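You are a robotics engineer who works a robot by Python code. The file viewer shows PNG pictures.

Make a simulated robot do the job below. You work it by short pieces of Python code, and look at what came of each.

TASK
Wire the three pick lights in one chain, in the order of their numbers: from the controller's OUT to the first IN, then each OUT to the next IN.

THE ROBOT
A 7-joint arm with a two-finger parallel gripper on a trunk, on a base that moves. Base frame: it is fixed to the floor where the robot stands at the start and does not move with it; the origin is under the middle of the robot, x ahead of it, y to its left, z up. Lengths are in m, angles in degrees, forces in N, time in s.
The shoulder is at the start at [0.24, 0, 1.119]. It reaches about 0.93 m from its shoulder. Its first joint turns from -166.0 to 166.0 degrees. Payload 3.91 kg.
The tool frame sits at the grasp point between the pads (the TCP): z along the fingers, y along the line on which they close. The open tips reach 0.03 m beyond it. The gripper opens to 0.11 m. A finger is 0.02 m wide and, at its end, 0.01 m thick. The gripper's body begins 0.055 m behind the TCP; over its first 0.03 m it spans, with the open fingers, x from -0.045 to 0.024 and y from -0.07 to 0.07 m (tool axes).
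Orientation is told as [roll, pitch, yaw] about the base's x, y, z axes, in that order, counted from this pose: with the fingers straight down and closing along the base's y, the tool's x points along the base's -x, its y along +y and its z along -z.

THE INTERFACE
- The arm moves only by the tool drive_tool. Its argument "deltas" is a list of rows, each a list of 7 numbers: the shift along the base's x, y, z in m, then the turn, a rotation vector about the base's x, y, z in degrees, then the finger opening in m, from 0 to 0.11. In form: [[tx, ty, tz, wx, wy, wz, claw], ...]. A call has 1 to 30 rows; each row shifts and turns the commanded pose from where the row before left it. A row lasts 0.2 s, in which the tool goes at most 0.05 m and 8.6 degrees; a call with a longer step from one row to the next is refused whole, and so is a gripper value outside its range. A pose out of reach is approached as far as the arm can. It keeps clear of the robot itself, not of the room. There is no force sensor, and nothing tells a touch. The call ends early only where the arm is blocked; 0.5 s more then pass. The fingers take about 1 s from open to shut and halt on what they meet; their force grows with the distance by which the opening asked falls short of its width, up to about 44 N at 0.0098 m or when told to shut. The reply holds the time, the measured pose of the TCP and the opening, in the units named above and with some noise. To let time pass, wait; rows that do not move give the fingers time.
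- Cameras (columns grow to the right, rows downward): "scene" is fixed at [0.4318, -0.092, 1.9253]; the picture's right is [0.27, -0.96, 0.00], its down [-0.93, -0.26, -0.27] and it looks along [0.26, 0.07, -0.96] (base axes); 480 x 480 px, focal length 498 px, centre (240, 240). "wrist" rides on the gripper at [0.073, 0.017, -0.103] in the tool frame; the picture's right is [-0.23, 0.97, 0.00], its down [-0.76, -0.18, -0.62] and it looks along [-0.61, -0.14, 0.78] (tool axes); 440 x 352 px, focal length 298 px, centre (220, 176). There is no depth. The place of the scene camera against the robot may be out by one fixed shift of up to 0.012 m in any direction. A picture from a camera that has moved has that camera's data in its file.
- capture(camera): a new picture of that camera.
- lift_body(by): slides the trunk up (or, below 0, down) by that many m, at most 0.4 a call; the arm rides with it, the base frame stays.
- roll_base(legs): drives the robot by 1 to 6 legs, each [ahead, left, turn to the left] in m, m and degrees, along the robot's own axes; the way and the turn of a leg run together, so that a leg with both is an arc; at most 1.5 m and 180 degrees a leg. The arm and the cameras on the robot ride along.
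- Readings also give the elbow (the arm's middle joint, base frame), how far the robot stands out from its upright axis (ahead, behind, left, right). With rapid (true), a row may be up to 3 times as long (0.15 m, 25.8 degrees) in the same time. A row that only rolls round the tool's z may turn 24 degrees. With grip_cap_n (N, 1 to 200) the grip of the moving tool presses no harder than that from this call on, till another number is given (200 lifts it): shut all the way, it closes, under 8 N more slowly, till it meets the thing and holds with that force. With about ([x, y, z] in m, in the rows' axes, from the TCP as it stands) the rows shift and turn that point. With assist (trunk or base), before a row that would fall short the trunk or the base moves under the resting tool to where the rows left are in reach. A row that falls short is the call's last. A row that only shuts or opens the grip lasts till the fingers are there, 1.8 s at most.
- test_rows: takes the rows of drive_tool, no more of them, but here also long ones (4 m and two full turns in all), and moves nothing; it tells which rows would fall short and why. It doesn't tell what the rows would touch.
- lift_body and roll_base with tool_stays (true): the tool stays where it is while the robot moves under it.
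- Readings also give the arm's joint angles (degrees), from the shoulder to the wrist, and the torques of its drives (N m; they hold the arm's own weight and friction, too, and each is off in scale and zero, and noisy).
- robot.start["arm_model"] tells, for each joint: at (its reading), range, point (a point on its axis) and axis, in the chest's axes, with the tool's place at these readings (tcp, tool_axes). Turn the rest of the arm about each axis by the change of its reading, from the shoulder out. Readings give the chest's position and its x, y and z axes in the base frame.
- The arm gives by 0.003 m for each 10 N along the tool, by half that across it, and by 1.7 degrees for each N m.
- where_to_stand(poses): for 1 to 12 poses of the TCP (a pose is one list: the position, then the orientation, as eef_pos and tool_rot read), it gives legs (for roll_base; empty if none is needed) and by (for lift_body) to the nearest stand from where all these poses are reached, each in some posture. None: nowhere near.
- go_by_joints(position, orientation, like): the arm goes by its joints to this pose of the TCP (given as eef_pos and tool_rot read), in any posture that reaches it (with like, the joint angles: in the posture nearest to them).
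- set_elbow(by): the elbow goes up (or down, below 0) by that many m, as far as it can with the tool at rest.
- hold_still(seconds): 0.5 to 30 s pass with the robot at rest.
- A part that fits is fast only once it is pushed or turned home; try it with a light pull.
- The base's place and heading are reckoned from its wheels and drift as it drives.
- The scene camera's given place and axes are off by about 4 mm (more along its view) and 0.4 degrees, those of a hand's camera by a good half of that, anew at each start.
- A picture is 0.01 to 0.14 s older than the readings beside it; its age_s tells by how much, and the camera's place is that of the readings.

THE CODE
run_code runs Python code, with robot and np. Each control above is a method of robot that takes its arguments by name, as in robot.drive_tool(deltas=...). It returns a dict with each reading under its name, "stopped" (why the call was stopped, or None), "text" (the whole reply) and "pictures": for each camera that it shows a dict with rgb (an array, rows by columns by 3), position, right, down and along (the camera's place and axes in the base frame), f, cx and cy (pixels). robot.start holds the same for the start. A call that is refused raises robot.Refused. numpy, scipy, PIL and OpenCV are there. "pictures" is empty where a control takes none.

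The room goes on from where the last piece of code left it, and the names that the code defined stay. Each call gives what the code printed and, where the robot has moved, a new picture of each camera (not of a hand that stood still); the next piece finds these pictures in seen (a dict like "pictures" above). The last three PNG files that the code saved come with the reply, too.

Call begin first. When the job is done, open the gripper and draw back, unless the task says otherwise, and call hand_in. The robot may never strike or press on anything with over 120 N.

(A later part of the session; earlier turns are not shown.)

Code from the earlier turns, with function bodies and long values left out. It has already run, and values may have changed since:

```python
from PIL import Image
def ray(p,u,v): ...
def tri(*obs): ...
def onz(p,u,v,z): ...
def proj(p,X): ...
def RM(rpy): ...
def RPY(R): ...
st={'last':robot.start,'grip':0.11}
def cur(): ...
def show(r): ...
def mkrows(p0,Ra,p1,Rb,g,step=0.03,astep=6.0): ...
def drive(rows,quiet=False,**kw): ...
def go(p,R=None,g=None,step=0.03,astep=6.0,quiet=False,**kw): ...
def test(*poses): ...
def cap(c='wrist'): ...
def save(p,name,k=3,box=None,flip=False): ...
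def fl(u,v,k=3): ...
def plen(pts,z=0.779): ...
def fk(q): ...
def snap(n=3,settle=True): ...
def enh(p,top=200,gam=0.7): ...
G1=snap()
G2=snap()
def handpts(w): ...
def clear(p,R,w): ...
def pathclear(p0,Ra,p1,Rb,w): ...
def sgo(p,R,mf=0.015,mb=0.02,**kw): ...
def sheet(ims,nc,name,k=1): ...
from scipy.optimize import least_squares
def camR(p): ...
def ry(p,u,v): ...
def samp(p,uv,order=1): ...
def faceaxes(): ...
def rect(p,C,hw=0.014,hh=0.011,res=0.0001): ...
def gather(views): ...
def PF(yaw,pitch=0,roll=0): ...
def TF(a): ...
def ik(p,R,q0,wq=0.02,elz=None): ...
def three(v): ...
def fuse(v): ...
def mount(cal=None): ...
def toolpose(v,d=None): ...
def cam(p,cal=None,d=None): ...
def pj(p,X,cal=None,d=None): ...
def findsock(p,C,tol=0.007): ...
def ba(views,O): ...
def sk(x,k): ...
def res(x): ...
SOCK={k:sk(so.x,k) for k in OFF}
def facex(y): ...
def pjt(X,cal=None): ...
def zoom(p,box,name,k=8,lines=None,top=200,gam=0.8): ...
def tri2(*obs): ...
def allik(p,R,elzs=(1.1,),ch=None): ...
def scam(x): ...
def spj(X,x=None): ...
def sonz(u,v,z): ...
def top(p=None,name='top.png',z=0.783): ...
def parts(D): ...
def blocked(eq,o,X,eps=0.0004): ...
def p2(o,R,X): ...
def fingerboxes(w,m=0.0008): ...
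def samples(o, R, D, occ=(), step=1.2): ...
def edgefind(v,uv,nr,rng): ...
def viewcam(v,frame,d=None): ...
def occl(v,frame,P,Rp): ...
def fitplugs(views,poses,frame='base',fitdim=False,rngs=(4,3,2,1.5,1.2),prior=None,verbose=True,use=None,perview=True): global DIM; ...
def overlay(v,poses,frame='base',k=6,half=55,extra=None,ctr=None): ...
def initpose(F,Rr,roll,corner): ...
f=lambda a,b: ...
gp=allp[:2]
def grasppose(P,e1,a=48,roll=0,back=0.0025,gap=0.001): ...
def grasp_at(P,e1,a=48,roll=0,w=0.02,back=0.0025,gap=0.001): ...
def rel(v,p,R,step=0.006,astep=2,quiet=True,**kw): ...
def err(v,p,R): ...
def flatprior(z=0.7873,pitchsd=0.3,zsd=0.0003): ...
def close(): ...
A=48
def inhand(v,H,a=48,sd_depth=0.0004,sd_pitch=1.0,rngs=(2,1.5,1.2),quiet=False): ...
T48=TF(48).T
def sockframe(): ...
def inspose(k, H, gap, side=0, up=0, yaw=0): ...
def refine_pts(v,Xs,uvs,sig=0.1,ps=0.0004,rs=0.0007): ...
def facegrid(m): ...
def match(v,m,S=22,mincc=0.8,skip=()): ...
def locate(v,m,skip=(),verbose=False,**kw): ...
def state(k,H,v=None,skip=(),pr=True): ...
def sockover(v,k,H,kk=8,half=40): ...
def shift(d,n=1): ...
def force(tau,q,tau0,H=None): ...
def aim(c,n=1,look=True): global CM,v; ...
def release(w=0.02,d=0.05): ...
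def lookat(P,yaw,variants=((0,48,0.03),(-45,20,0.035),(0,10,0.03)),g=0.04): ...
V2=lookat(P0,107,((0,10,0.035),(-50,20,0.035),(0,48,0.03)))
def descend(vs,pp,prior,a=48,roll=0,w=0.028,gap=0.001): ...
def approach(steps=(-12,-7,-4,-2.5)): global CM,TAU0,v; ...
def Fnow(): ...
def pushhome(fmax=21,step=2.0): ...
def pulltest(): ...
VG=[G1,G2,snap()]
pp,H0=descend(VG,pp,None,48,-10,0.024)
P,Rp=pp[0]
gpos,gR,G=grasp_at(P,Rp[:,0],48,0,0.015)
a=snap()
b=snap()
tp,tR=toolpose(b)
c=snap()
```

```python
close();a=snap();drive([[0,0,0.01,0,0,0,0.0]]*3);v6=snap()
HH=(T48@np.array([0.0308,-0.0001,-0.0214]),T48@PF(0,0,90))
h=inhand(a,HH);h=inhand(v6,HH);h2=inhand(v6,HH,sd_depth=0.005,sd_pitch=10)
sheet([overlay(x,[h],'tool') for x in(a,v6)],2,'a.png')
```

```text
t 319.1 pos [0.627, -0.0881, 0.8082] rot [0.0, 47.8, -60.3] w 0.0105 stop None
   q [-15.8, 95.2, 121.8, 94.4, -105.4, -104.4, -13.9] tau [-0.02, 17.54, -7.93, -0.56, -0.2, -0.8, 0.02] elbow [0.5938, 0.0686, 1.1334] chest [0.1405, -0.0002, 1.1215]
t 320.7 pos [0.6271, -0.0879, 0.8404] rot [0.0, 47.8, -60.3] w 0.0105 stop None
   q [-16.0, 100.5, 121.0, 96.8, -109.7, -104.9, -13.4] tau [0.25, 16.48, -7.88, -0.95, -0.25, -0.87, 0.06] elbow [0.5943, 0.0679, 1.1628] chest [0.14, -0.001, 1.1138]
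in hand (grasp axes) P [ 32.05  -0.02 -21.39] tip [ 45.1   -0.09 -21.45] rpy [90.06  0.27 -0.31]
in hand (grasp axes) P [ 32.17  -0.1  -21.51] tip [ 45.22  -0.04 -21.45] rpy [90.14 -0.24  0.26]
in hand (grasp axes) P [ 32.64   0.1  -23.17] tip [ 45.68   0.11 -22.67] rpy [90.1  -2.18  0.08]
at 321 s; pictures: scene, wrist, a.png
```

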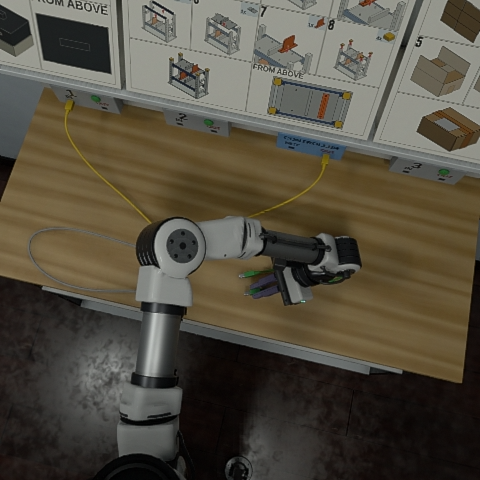

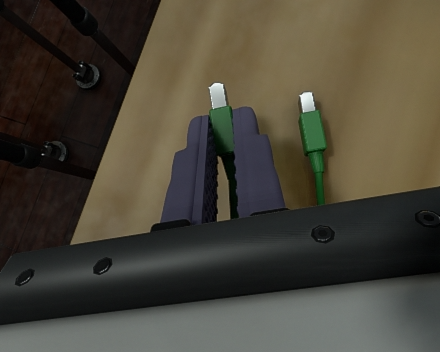

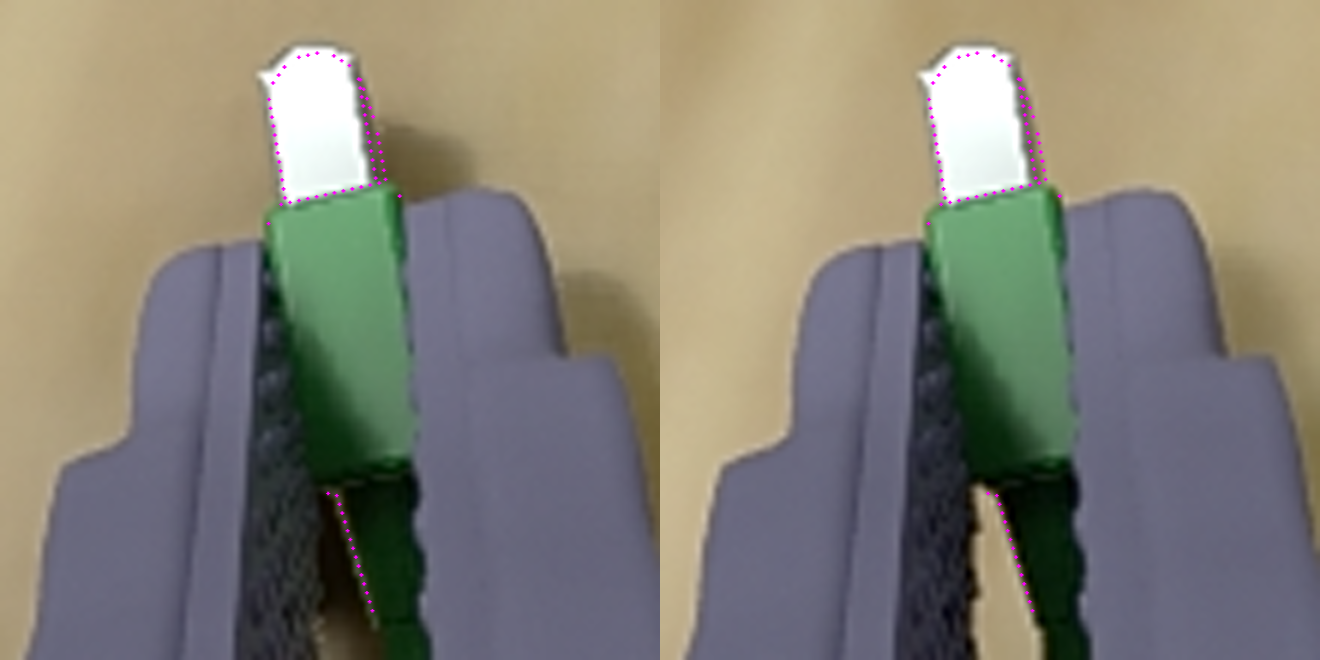

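```python
HH=(T48@np.array([0.0321,-0.0001,-0.0215]),T48@PF(0,0,90));K='1out'
W=[([0.63,0.0,0.87],PF(100)@TF(A)),([0.67,0.13,0.88],PF(80)@TF(A)),([0.76,0.27,0.90],PF(50,0,20)@TF(A)),([0.82,0.33,0.91],PF(20,0,60)@TF(A)),inspose(K,HH,0.025)]
test(*W,inspose(K,HH,-0.02))
ims=[]
for p,R in W[:3]: sgo(p,R,step=0.015,astep=4);ims.append(cap('scene')['rgb'][80:330,40:380])
sheet(ims,2,'a.png',2);top()
```

```text
every row is in reach
t 323.1 pos [0.6301, -0.0, 0.8702] rot [-0.1, 48.0, -80.2] w 0.0105 stop None
   q [-26.6, 109.2, 122.3, 112.9, -96.2, -101.5, 1.6] tau [0.44, 15.72, -6.69, -1.64, -0.02, -0.94, -0.08] elbow [0.5636, 0.1283, 1.2172] chest [0.1396, -0.0008, 1.1163]
t 325.6 pos [0.6706, 0.1294, 0.8797] rot [0.3, 47.8, -99.9] w 0.0105 stop None
   q [-47.4, 110.9, 120.9, 121.1, -69.7, -95.5, 26.4] tau [0.16, 15.49, -7.47, -1.22, 0.49, -0.82, 0.05] elbow [0.4945, 0.2341, 1.232] chest [0.1406, 0.0013, 1.1187]
t 328.5 pos [0.7601, 0.2713, 0.9018] rot [-28.5, 44.6, -150.9] w 0.0105 stop None
   q [-61.3, 107.8, 118.6, 107.6, -51.0, -81.3, 81.7] tau [0.11, 16.82, -8.19, -2.19, 0.68, -0.62, -0.02] elbow [0.4344, 0.2921, 1.2105] chest [0.14, -0.0, 1.1186]
at 329 s; pictures: scene, wrist, a.png, top.png
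```

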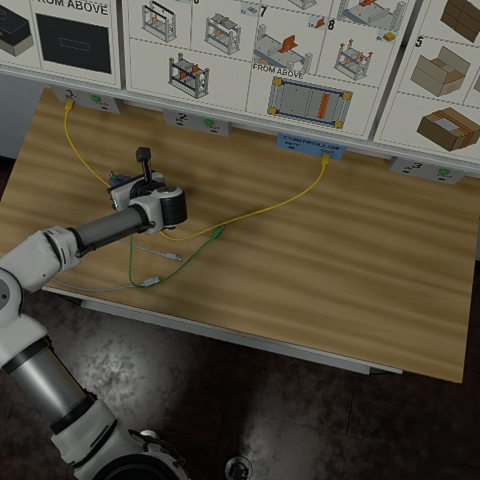

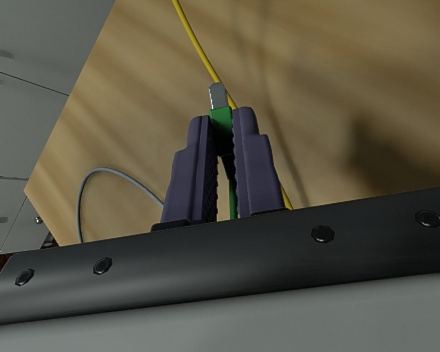

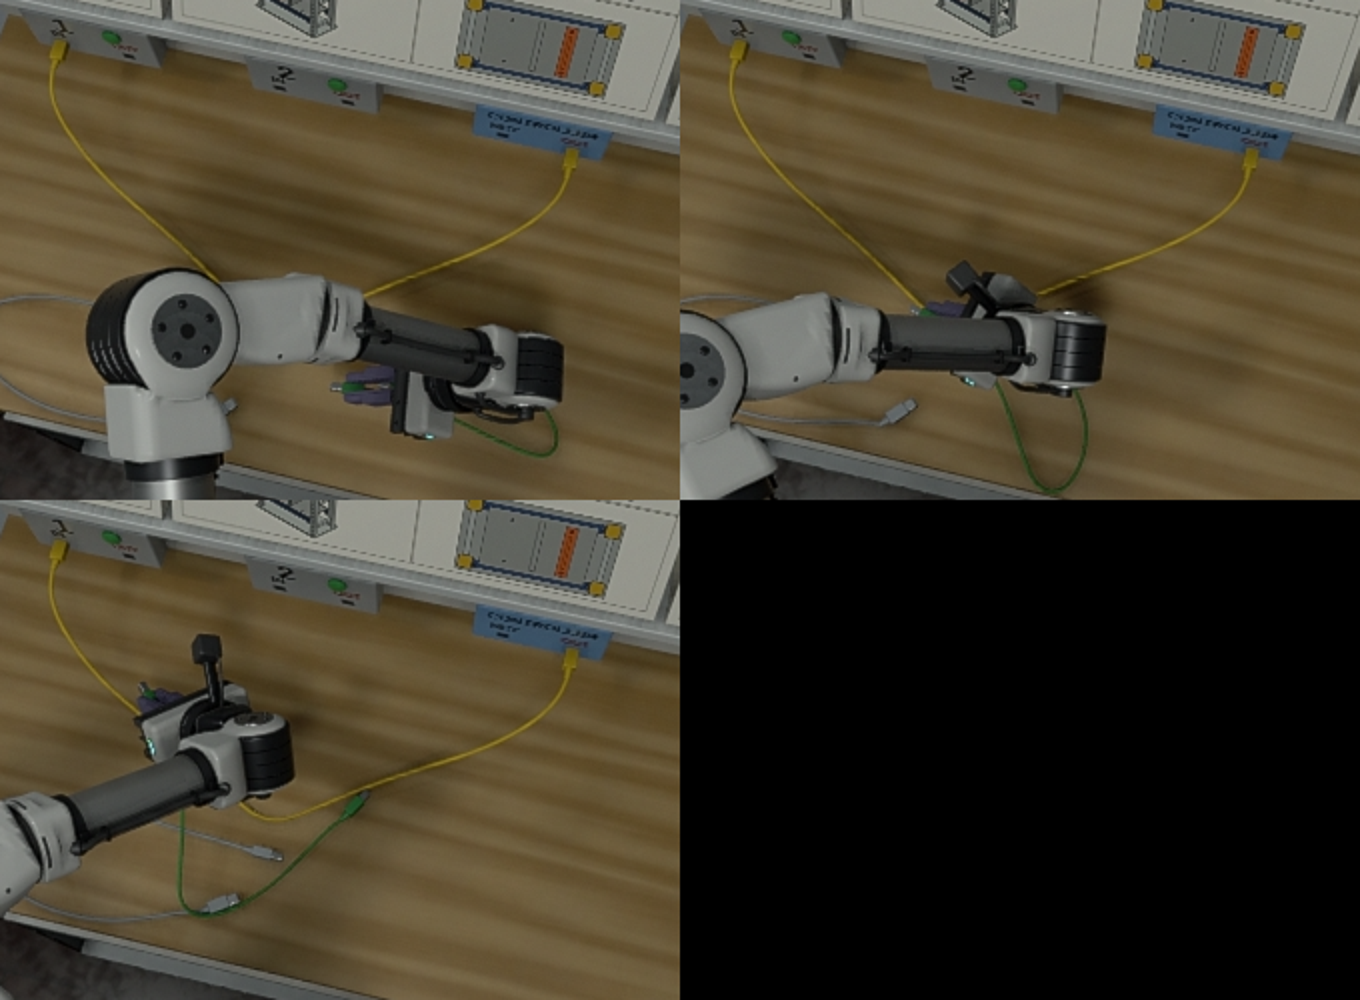

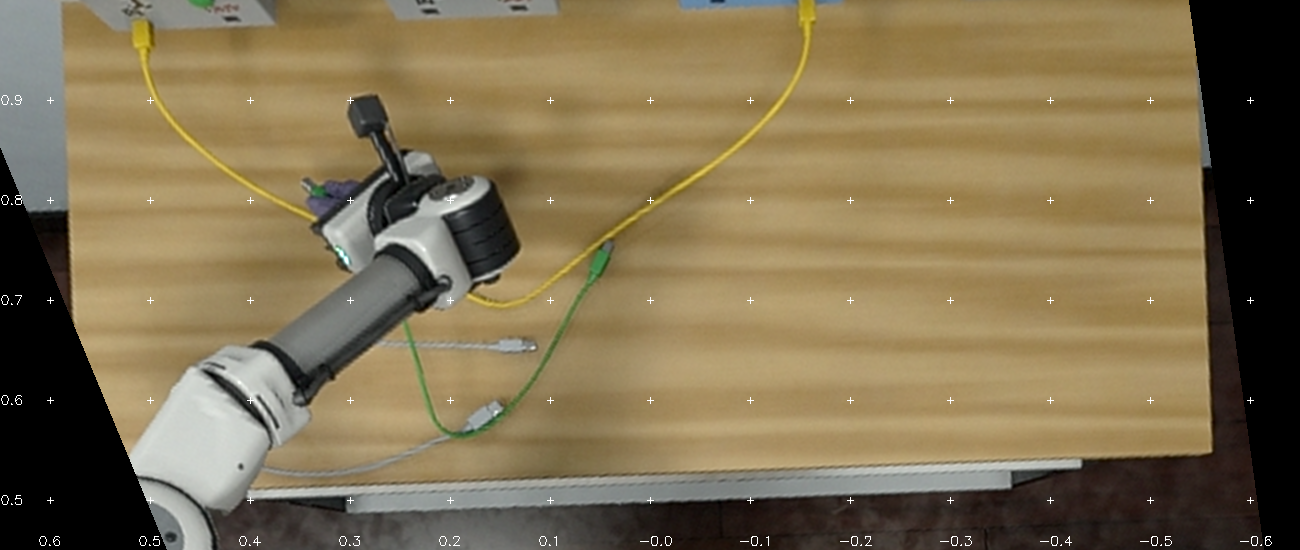

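```python
ims=[]
for p,R in W[3:]: sgo(p,R,step=0.012,astep=3);ims.append(cap('scene')['rgb'][80:330,40:300])
v=state(K,HH);h=inhand(v,HH);save(enh(v,140),'b.png',2)
sheet(ims,2,'a.png',3)
```

```text
t 332.4 pos [0.8198, 0.3286, 0.9082] rot [-68.9, 21.6, 156.1] w 0.0105 stop None
   q [-58.7, 104.0, 125.7, 98.3, -26.9, -78.2, 122.2] tau [0.04, 19.09, -8.64, -2.3, 0.78, -0.62, -0.03] elbow [0.4499, 0.2875, 1.1872] chest [0.1395, 0.0017, 1.1179]
t 335.3 pos [0.8606, 0.3465, 0.8935] rot [-90.2, 0.2, 133.8] w 0.0105 stop None
   q [-59.2, 95.1, 130.4, 89.9, 6.5, -75.2, 137.8] tau [0.15, 19.58, -8.17, -1.25, 0.78, -0.92, -0.02] elbow [0.4459, 0.2974, 1.1212] chest [0.1409, -0.0005, 1.1131]
tip in/left/up [-24.22  -0.12   0.1 ] rpy [-0.07 -0.34 -0.18] d [-0.14 -0.21  0.04] chi 1.8 tau [-0.29, 19.89, -7.84, -1.96, 0.73, -0.76, -0.01] w 0.0105
in hand (grasp axes) P [ 32.13  -0.03 -21.49] tip [ 45.18   0.01 -21.43] rpy [89.85 -0.27  0.16]
at 336 s; pictures: scene, wrist, b.png, a.png
```

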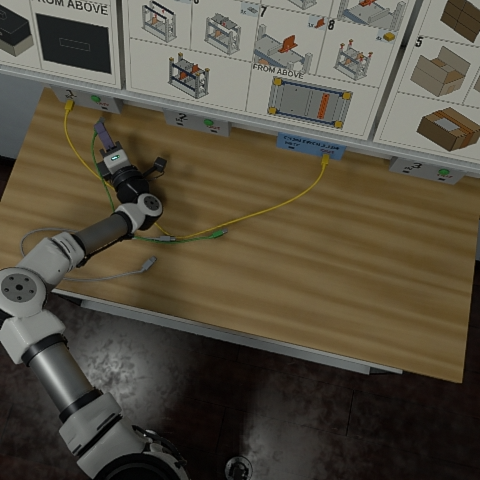

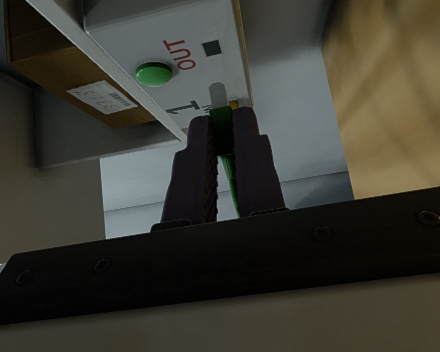

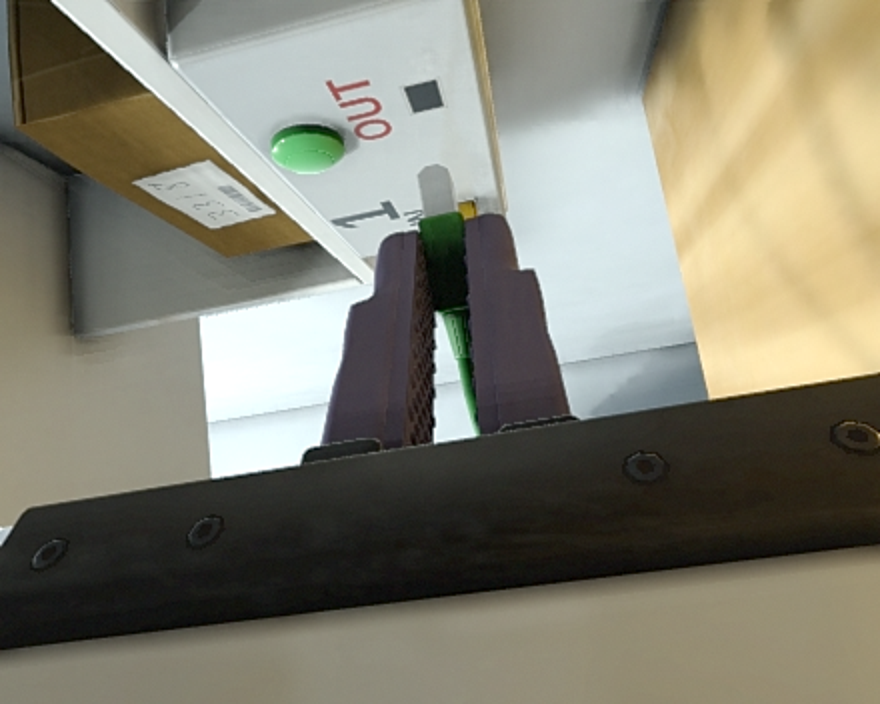

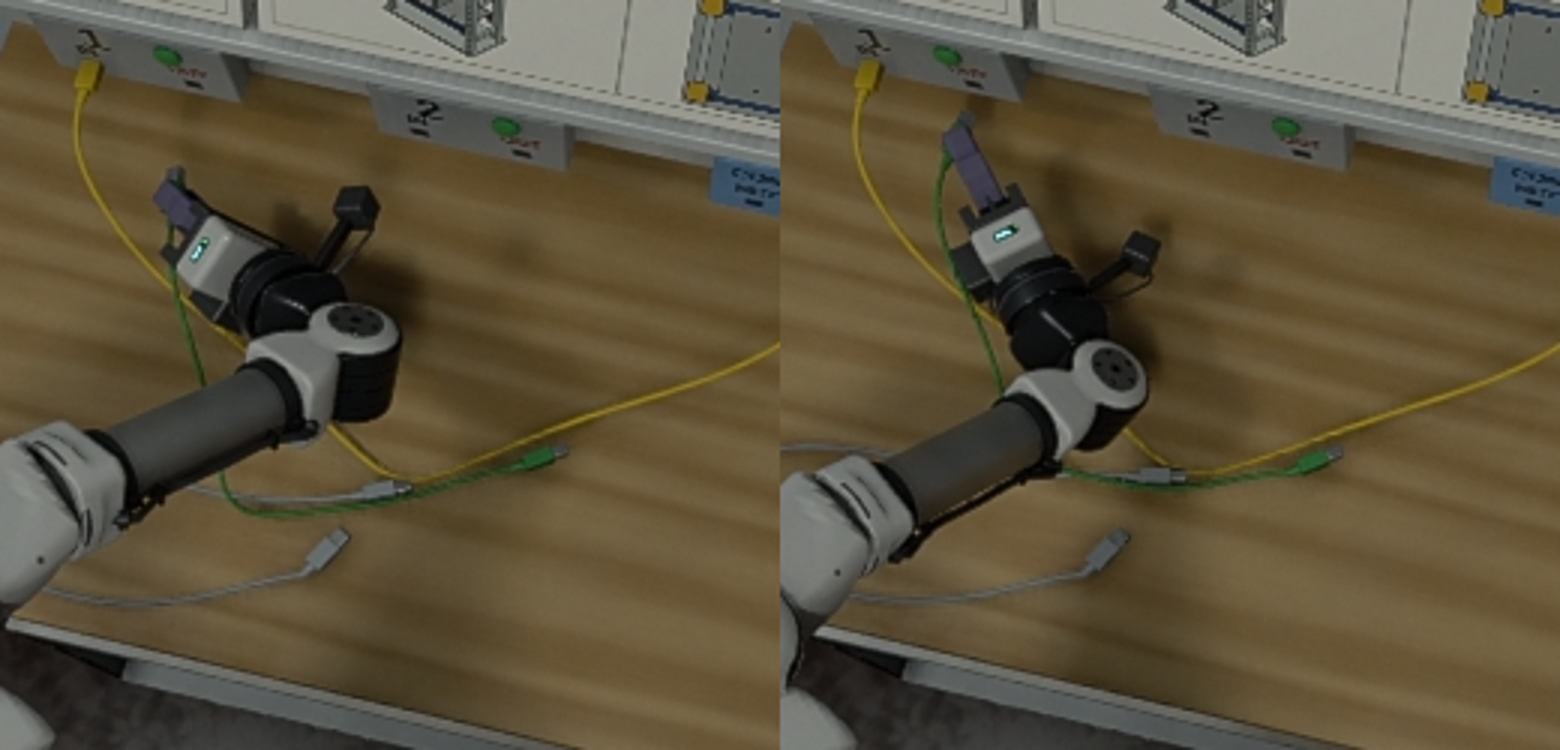

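```python
approach()
ims=[]
for d in(-0.5,1.5,3.5):
    aim([d,0,0],2);ims.append(zoom(v,(200,70,245,115),None,12,top=160))
    if Fnow()[0]<-7: break
sheet(ims,3,'a.png')
```

```text
aim [-12.   0.   0.] tip in/left/up [-12.23   0.1   -0.02] rpy [-0.06 -0.33 -0.15] d [-0.28  0.04  0.31] chi 1.6 tau [-0.17, 20.21, -7.96, -2.18, 0.82, -0.78, 0.02] w 0.0105
aim [-7.  0.  0.] tip in/left/up [-7.08  0.02  0.4 ] rpy [-0.08 -0.33 -0.15] d [ 0.05 -0.22  0.76] chi 4.3 tau [0.37, 20.42, -7.97, -2.3, 0.77, -0.78, 0.04] w 0.0105
aim [-4.  0.  0.] tip in/left/up [-4.06  1.05  0.48] rpy [-0.03 -0.35 -0.16] d [ 0.34 -0.09 -0.33] chi 1.5 tau [-0.17, 19.47, -8.27, -1.69, 0.75, -0.78, 0.01] w 0.0105
aim [-2.5  0.   0. ] tip in/left/up [-3.16 -0.28  0.26] rpy [-0.08 -0.37 -0.15] d [-0.01 -0.11  0.54] chi 1.9 tau [-0.13, 19.91, -8.41, -1.46, 0.77, -0.76, 0.04] w 0.0105
CM [-2.74    0.0264  0.206 ] TAU0 [-0.0083 19.8767 -8.1633 -1.915   0.805  -0.7667  0.0267]
aim [-0.5  0.   0. ] tip in/left/up [-0.56 -0.23  0.35] rpy [-0.07 -0.34 -0.16] d [-0.02 -0.    0.06] chi 0.0 tau [-0.27, 19.77, -7.82, -2.63, 0.82, -0.8, 0.0] w 0.0105
      F on plug [-1. -1. -0.]
aim [1.5 0.  0. ] tip in/left/up [ 1.12 -0.69  0.27] rpy [-0.06 -0.36 -0.03] d [-0.11  0.01  0.18] chi 0.3 tau [0.79, 20.28, -8.85, -2.04, 1.03, -0.55, 0.03] w 0.0105
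      F on plug [-2.1 -0.  -0.2]
aim [3.5 0.  0. ] tip in/left/up [ 1.31 -0.17  0.29] rpy [-0.04 -0.34  0.04] d [ 0.09 -0.07  0.16] chi 0.2 tau [1.55, 20.33, -8.94, -2.14, 1.05, -0.22, 0.01] w 0.0105
      F on plug [-4.3 -0.4  0.6]
at 346 s; pictures: scene, wrist, a.png
```

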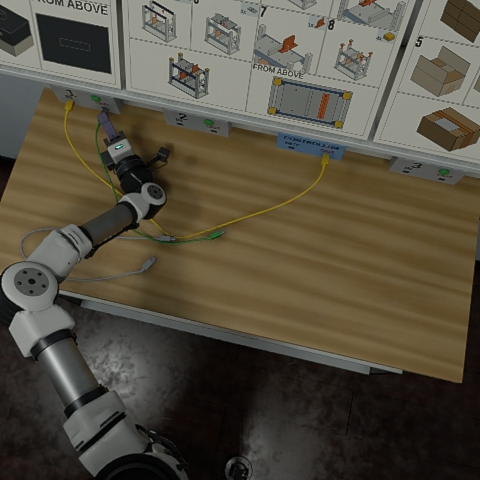

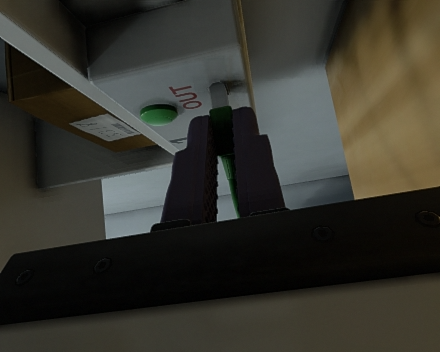

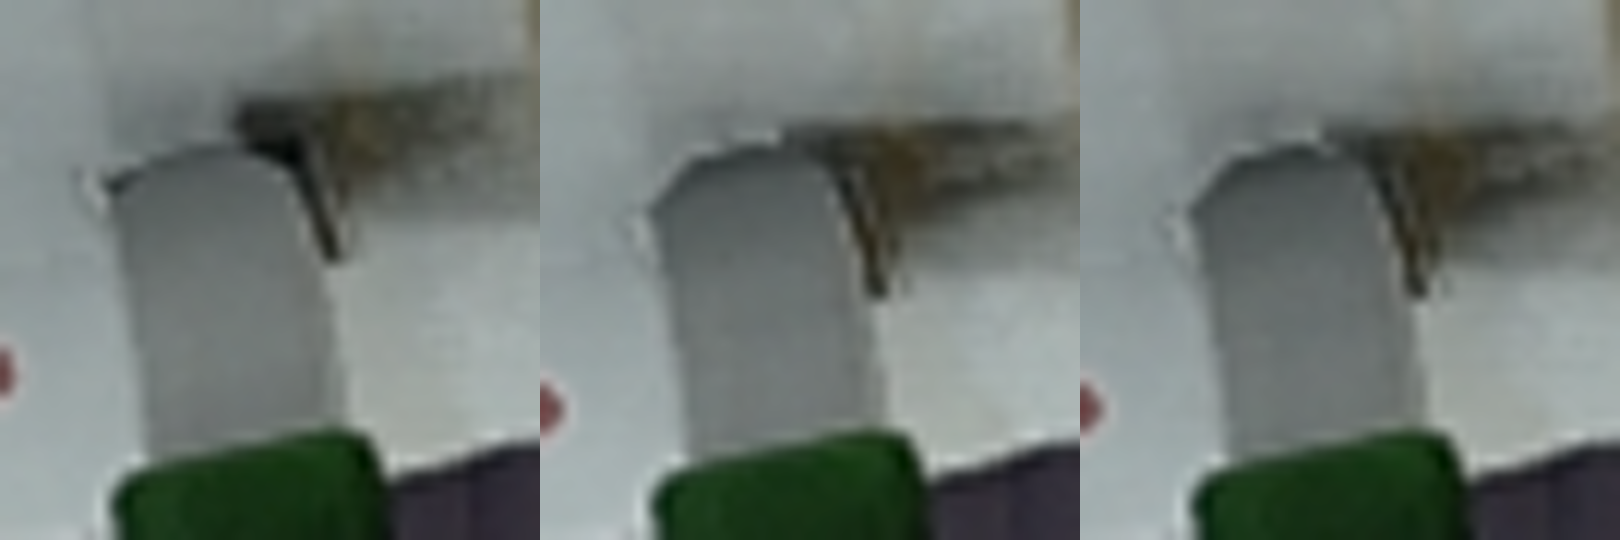

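```python
aim([-0.8,0,0],2);aim([-0.5,1.5,0],1)
ims=[zoom(v,(200,70,245,115),None,12,top=160)]
for d in(1.8,4.0):
    aim([d,1.5,0],2);ims.append(zoom(v,(200,70,245,115),None,12,top=160))
    if Fnow()[0]<-7: break
sheet(ims,3,'a.png')
```

```text
aim [-0.8  0.   0. ] tip in/left/up [-1.01  0.11  0.26] rpy [-0.05 -0.35 -0.14] d [-0.06  0.03 -0.01] chi 0.0 tau [-0.36, 20.64, -8.37, -2.56, 0.82, -0.79, 0.07] w 0.0105
      F on plug [-1.6 -1.3 -0.2]
aim [-0.5  1.5  0. ] tip in/left/up [-0.53  0.81  0.05] rpy [-0.08 -0.34 -0.17] d [-0.29  0.11  0.11] chi 0.7 tau [-0.01, 19.91, -8.46, -1.71, 0.78, -0.82, 0.06] w 0.0105
      F on plug [ 0.6  0.3 -0.1]
aim [1.8 1.5 0. ] tip in/left/up [1.21 0.55 0.04] rpy [ 0.  -0.3 -0.1] d [ 0.02 -0.11  0.45] chi 1.4 tau [1.0, 19.86, -8.56, -1.91, 0.91, -0.61, 0.06] w 0.0105
      F on plug [-1.   0.3  0. ]
aim [4.  1.5 0. ] tip in/left/up [ 1.14  0.44 -0.04] rpy [-0.03 -0.29 -0.06] d [-0.25 -0.04  0.7 ] chi 3.5 tau [1.51, 20.69, -8.92, -2.94, 1.17, -0.18, -0.02] w 0.0105
      F on plug [-6.4 -1.6  0.4]
at 350 s; pictures: scene, wrist, a.png
```

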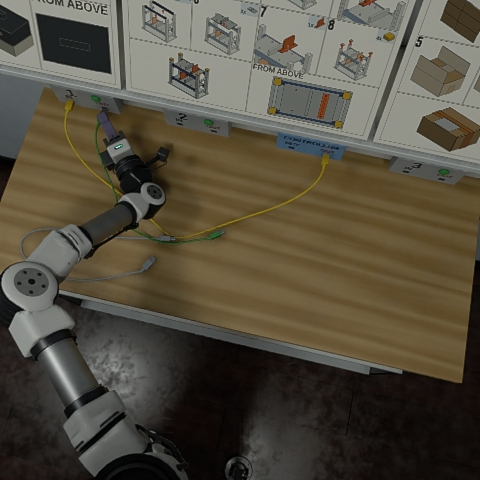

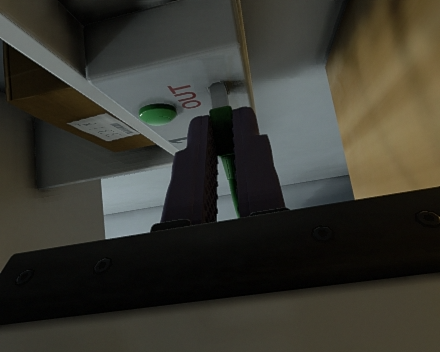

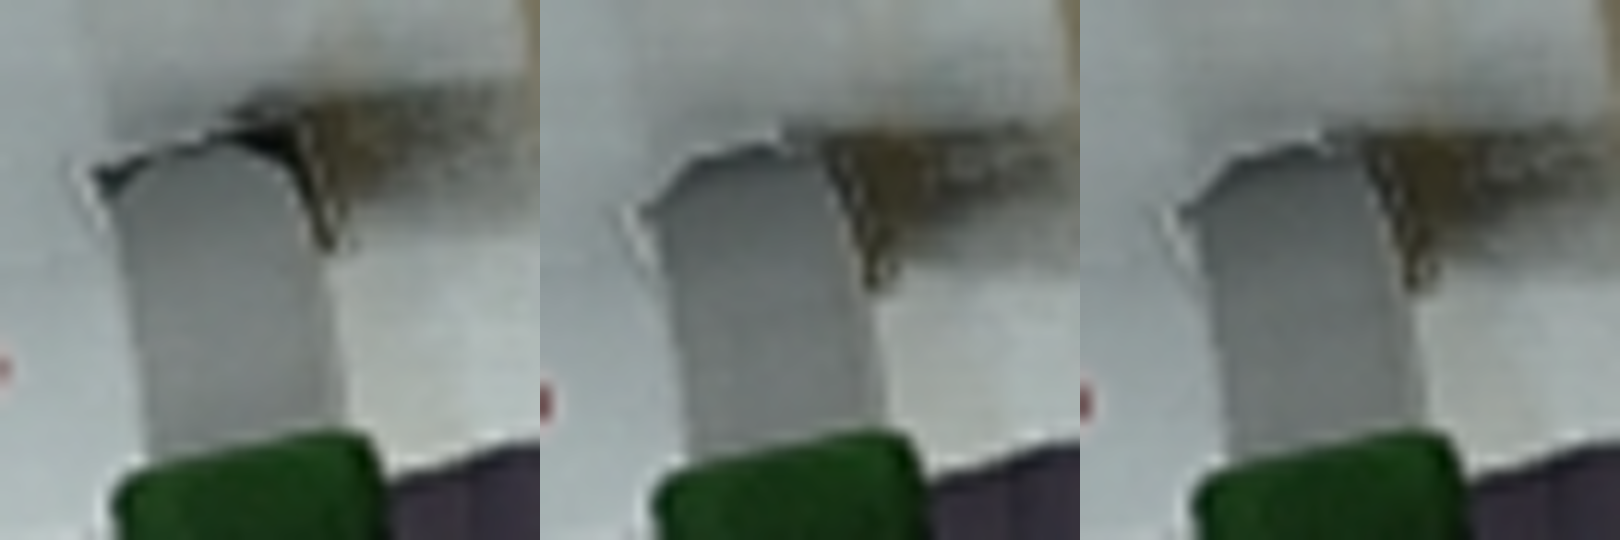

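```python
aim([-0.8,1.5,0],2);aim([-0.3,2.9,0],1)
ims=[zoom(v,(200,70,245,115),None,12,top=160)]
for d in(2.0,4.2):
    aim([d,2.9,0],2);ims.append(zoom(v,(200,70,245,115),None,12,top=160))
    if Fnow()[0]<-7: break
sheet(ims,3,'a.png')
```

```text
aim [-0.8  1.5  0. ] tip in/left/up [-0.86  0.06 -0.05] rpy [-0.08 -0.35 -0.18] d [-0.39  0.11  0.34] chi 1.8 tau [0.1, 20.04, -7.95, -2.19, 0.73, -0.78, 0.04] w 0.0105
      F on plug [-0.3 -0.5  0.2]
aim [-0.3  2.9  0. ] tip in/left/up [-0.01  2.77 -0.07] rpy [-0.08 -0.37 -0.15] d [-0.22  0.18 -0.37] chi 1.4 tau [0.25, 20.58, -7.74, -1.95, 0.89, -0.59, 0.01] w 0.0105
      F on plug [-1.5 -0.4  0.2]
aim [2.  2.9 0. ] tip in/left/up [ 1.43  2.1  -0.13] rpy [-0.11 -0.32 -0.11] d [-0.14  0.02  0.19] chi 0.4 tau [0.47, 20.67, -8.8, -1.89, 0.89, -0.6, -0.03] w 0.0105
      F on plug [-1.7 -0.3  0. ]
aim [4.2 2.9 0. ] tip in/left/up [ 1.82  2.89 -0.1 ] rpy [-0.07 -0.31 -0.03] d [ 0.14 -0.14  0.33] chi 1.0 tau [1.61, 20.62, -9.24, -2.43, 1.13, -0.25, 0.05] w 0.0105
      F on plug [-5.  -0.8  0.2]
at 354 s; pictures: scene, wrist, a.png
```

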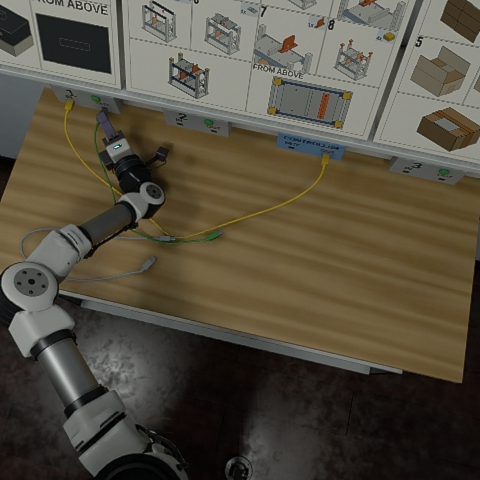

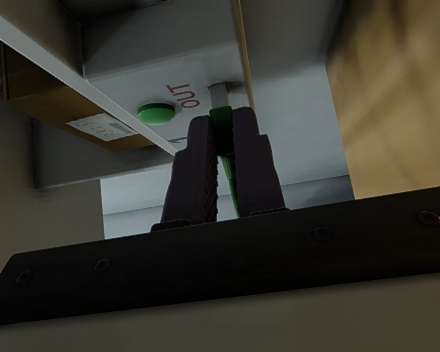

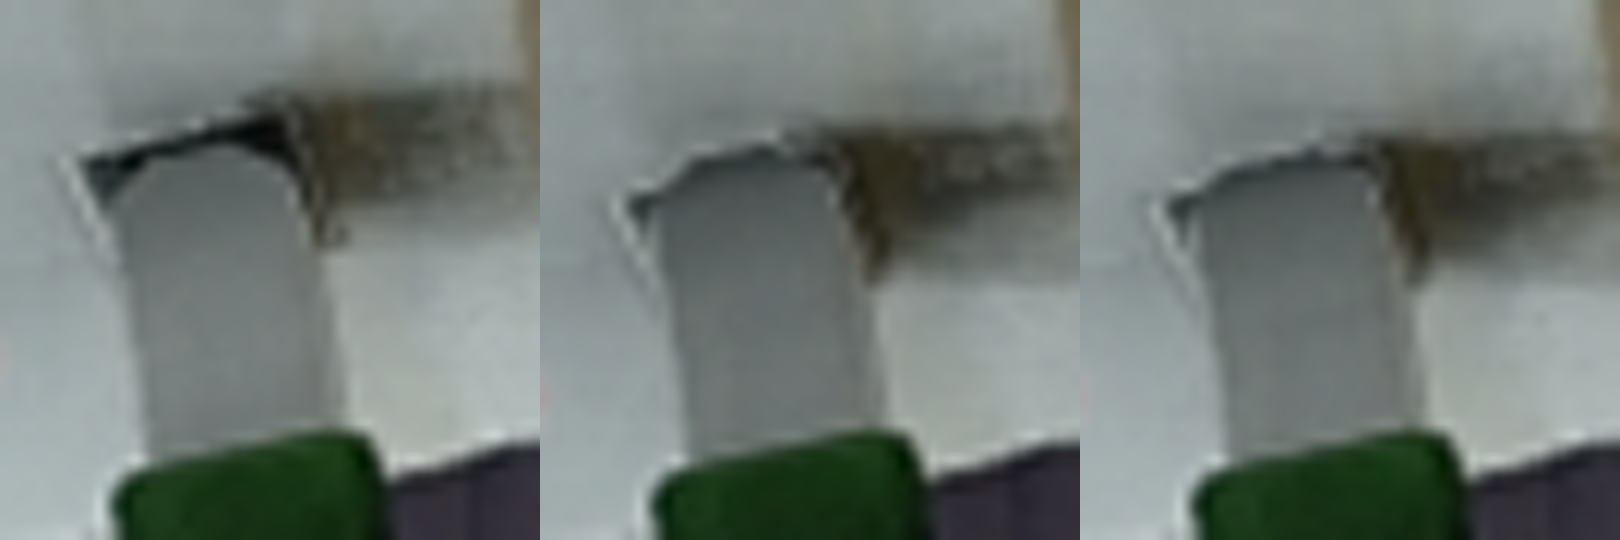

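```python
aim([-14,2,0],4)
vg=snap(8)
ims=[cap('scene')['rgb'].astype(float) for i in range(8)]
sc={'av':np.mean(ims,0)}
def topzoom(sc,C,z,hw=0.05,res=0.00012):
    n,l,u=faceaxes();a=np.arange(hw,-hw,-res)
    X=np.array([C[0],C[1],z])+a[:,None,None]*n+a[None,:,None]*l
    return (np.clip(samp(sc,spj(X),3)/130,0,1)**0.8*255).astype(np.uint8)
Image.fromarray(topzoom(sc,SOCK[K]-[0.035,0,0],0.897)).save('b.png')
sheet([zoom(x,(195,75,255,195),None,9,top=t,gam=0.55) for x,t in((V2[-1],230),(v6,230),(vg,130))],3,'a.png')
```

```text
aim [-14.   2.   0.] tip in/left/up [-14.08   1.73  -0.12] rpy [-0.06 -0.38 -0.18] d [ 0.1  -0.09 -0.14] chi 0.9 tau [0.28, 19.69, -8.5, -2.04, 0.78, -0.77, 0.1] w 0.0105
      F on plug [-0.1 -0.1  0. ]
at 356 s; pictures: scene, wrist, b.png, a.png
```

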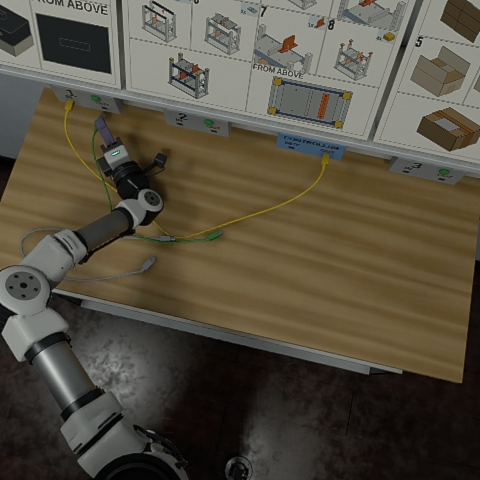

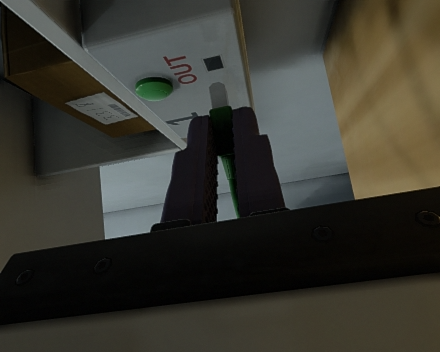

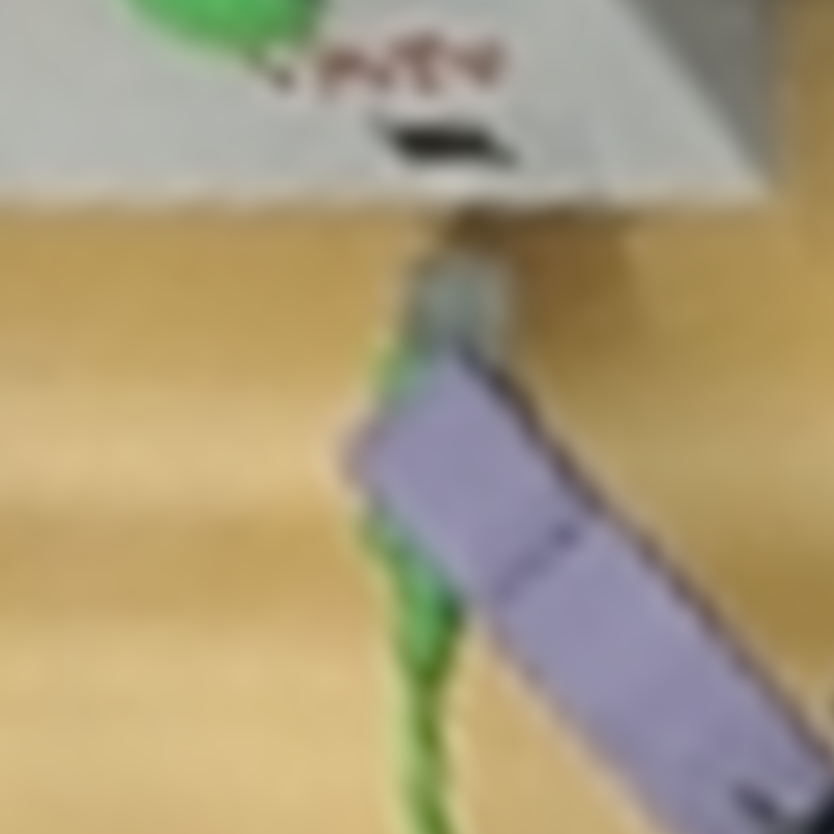

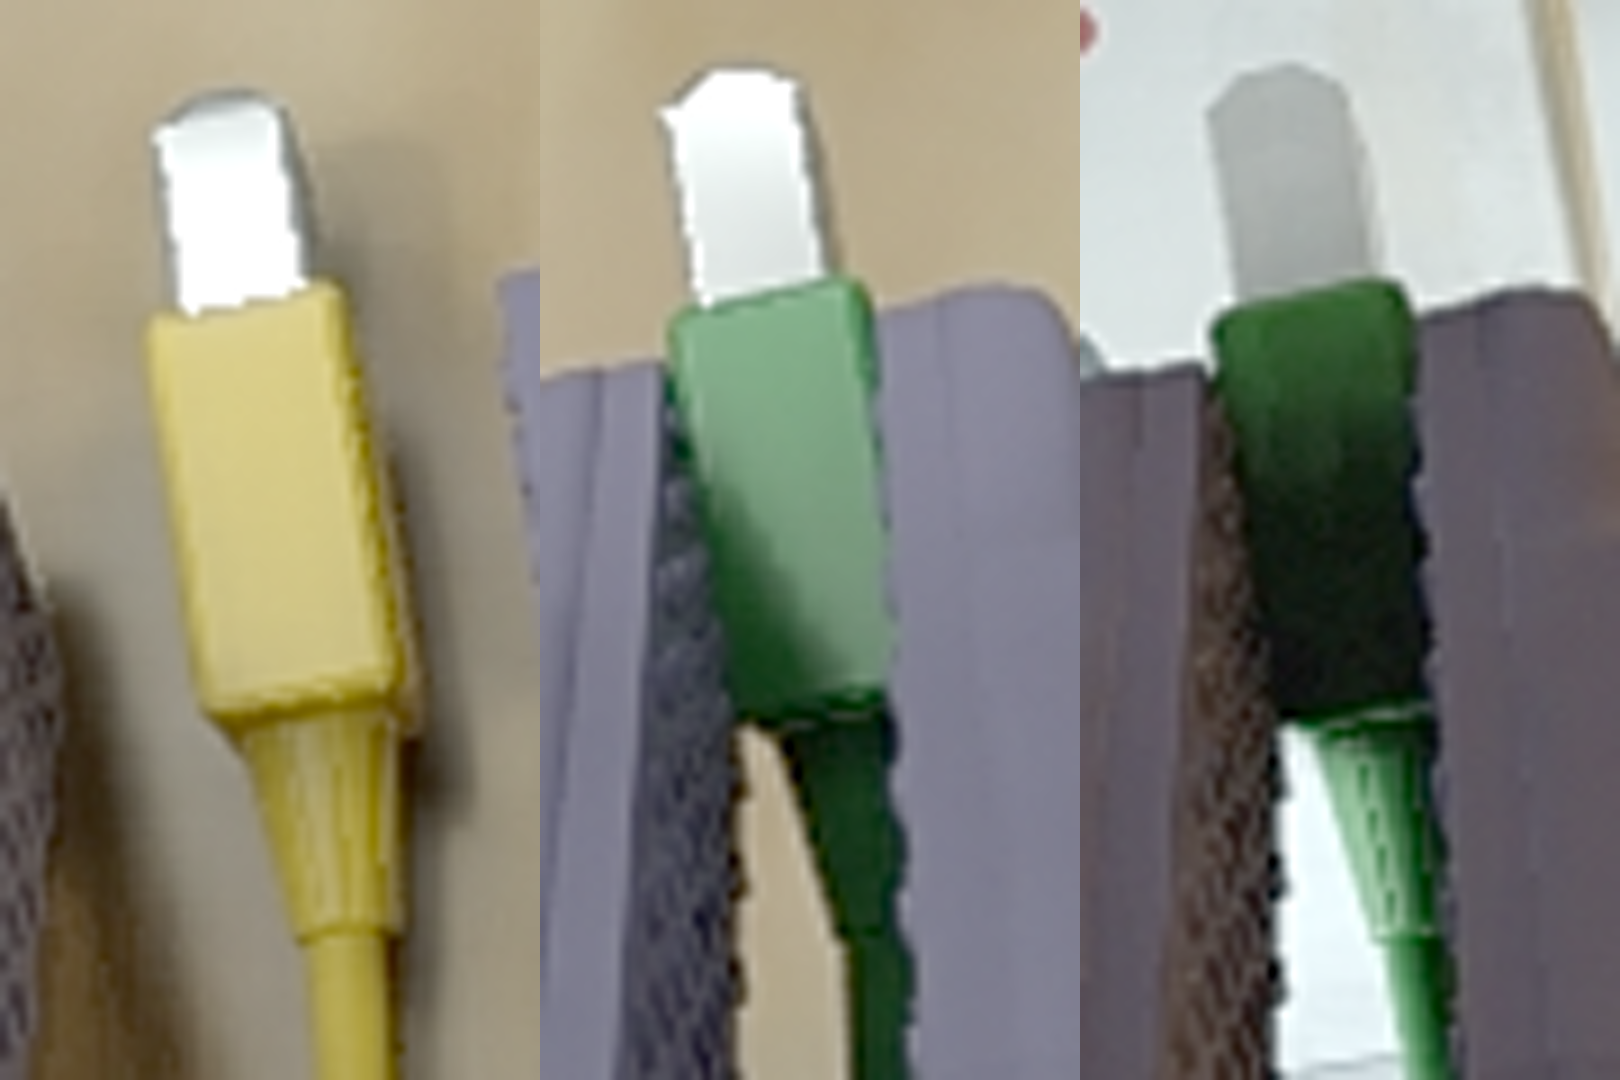

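```python
LM=np.array([[13.05,0,5.75],[-0.2,0,6.8],[-23.2,0,6.8],[-35.4,0,2.85]])/1000
def lmpx(x,z,pit):
    Rg=PF(0,pit,0);return pjt((np.array([x,0,z])/1000+LM@Rg.T)@T48.T)[:,1]
ref=lmpx(31.35,-21.4,0);print(ref,(ref-75)*9)
obs=ref+np.array([-25,-4,10,3])/9
for pit in(0,-3,-5,-7,-9,-12):
    so=least_squares(lambda y:lmpx(y[0],y[1],pit)-obs,[31,-21]);print(pit,so.x,so.fun.round(2),'tip',so.x[0]+13.05*np.cos(np.radians(pit)),so.x[1]-13.05*np.sin(np.radians(pit)))
def prof(x,z=None):
    a=pjt(T48@np.array([0.05,0,-0.0144]));b=pjt(T48@np.array([-0.01,0,-0.0144]))
    t=np.linspace(0,1,1200)[:,None];uv=a+t*(b-a);return uv[:,1],samp(x,uv,3)
```

```text
[ 85.6202 108.9023 152.6993 178.0661] [ 95.5821 305.1208 699.294  927.5948]
0 [ 30.0945 -16.5954] [ 0.83 -0.77 -0.84  0.8 ] tip 43.144549714929525 -16.595415156297218
-3 [ 30.7677 -17.6735] [ 0.54 -0.54 -0.47  0.49] tip 43.79978734666974 -16.99047788981016
-5 [ 31.1373 -18.1893] [ 0.35 -0.39 -0.23  0.28] tip 44.13768797019545 -17.05195524598424
-7 [ 31.4431 -18.5417] [ 0.17 -0.23 -0.    0.06] tip 44.39583881937761 -16.95127853682707
-9 [ 31.6845 -18.7297] [-0.   -0.08  0.22 -0.15] tip 44.57384815613501 -16.688204487450726
-12 [ 31.9252 -18.7025] [-0.25  0.16  0.55 -0.47] tip 44.69002371023761 -15.989206829153556
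at 356 s; pictures: none, as the robot has not moved
```

```python
HH=(T48@np.array([0.03145,-0.0002,-0.01855]),T48@PF(0,-7,90))
v=state(K,HH,vg)
p,R=inspose(K,HH,0.016);print(clear(*inspose(K,HH,-0.013),0.011))
rel(v,p,R,step=0.003,astep=2);v=state(K,HH)
approach((-10,-7,-4,-2.5))
ims=[]
for d in(-0.5,1.5,3.5):
    aim([d,0,0],2);ims.append(zoom(v,(200,70,245,115),None,12,top=160))
    if Fnow()[0]<-7: break
sheet(ims,3,'a.png')
```

```text
tip in/left/up [-14.83  -2.81  -0.21] rpy [-0.02 -0.38 -7.18] d [ 0.11 -0.1  -0.13] chi 0.9 tau [0.0, 19.99, -8.73, -1.69, 0.79, -0.75, -0.03] w 0.0105
(np.float64(0.0017772665801110143), np.float64(0.013901017597843568))
tip in/left/up [-16.1    0.14   0.35] rpy [0.29 0.18 0.06] d [-0.22  0.02 -0.54] chi 3.4 tau [-0.55, 20.08, -8.01, -1.76, 0.88, -0.67, 0.06] w 0.0105
aim [-10.   0.   0.] tip in/left/up [-10.76   0.54   0.09] rpy [0.29 0.12 0.07] d [ 0.17 -0.09  0.21] chi 1.0 tau [-0.13, 20.41, -7.93, -2.11, 0.9, -0.63, 0.01] w 0.0105
aim [-7.  0.  0.] tip in/left/up [-6.76 -1.41 -1.12] rpy [0.22 0.2  0.05] d [-0.07  0.18  0.43] chi 2.9 tau [0.3, 20.62, -8.25, -2.36, 0.89, -0.74, -0.02] w 0.0105
aim [-4.  0.  0.] tip in/left/up [-3.68 -0.23 -0.13] rpy [0.33 0.18 0.05] d [ 0.08 -0.12  0.45] chi 1.5 tau [-0.23, 20.0, -8.07, -2.13, 0.83, -0.69, 0.0] w 0.0105
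aim [-2.5  0.   0. ] tip in/left/up [-2.74 -0.09 -0.23] rpy [0.28 0.16 0.02] d [ 0.28 -0.2   0.48] chi 2.2 tau [0.25, 20.66, -7.65, -2.07, 0.87, -0.76, -0.02] w 0.0105
CM [-2.5061 -0.2908 -0.2772] TAU0 [-0.1667 20.32   -7.9883 -2.2367  0.8583 -0.7083  0.0083]
aim [-0.5  0.   0. ] tip in/left/up [ 0.29 -0.24 -0.15] rpy [0.24 0.21 0.05] d [-0.07 -0.07  0.41] chi 1.1 tau [-0.62, 20.3, -7.86, -2.12, 0.89, -0.64, 0.04] w 0.0105
      F on plug [-0.4 -0.1  0.1]
aim [1.5 0.  0. ] tip in/left/up [1.86 0.07 0.31] rpy [0.28 0.24 0.07] d [-0.13  0.02  0.09] chi 0.2 tau [0.55, 21.26, -8.28, -2.13, 1.04, -0.77, 0.06] w 0.0105
      F on plug [ 0.1  0.5 -0.8]
aim [3.5 0.  0. ] tip in/left/up [2.95 0.12 0.3 ] rpy [0.35 0.18 0.15] d [-0.18  0.    0.23] chi 0.6 tau [0.7, 20.81, -8.33, -2.29, 1.14, -0.32, -0.07] w 0.0105
      F on plug [-2.8 -0.1  0. ]
at 368 s; pictures: scene, wrist, a.png
```

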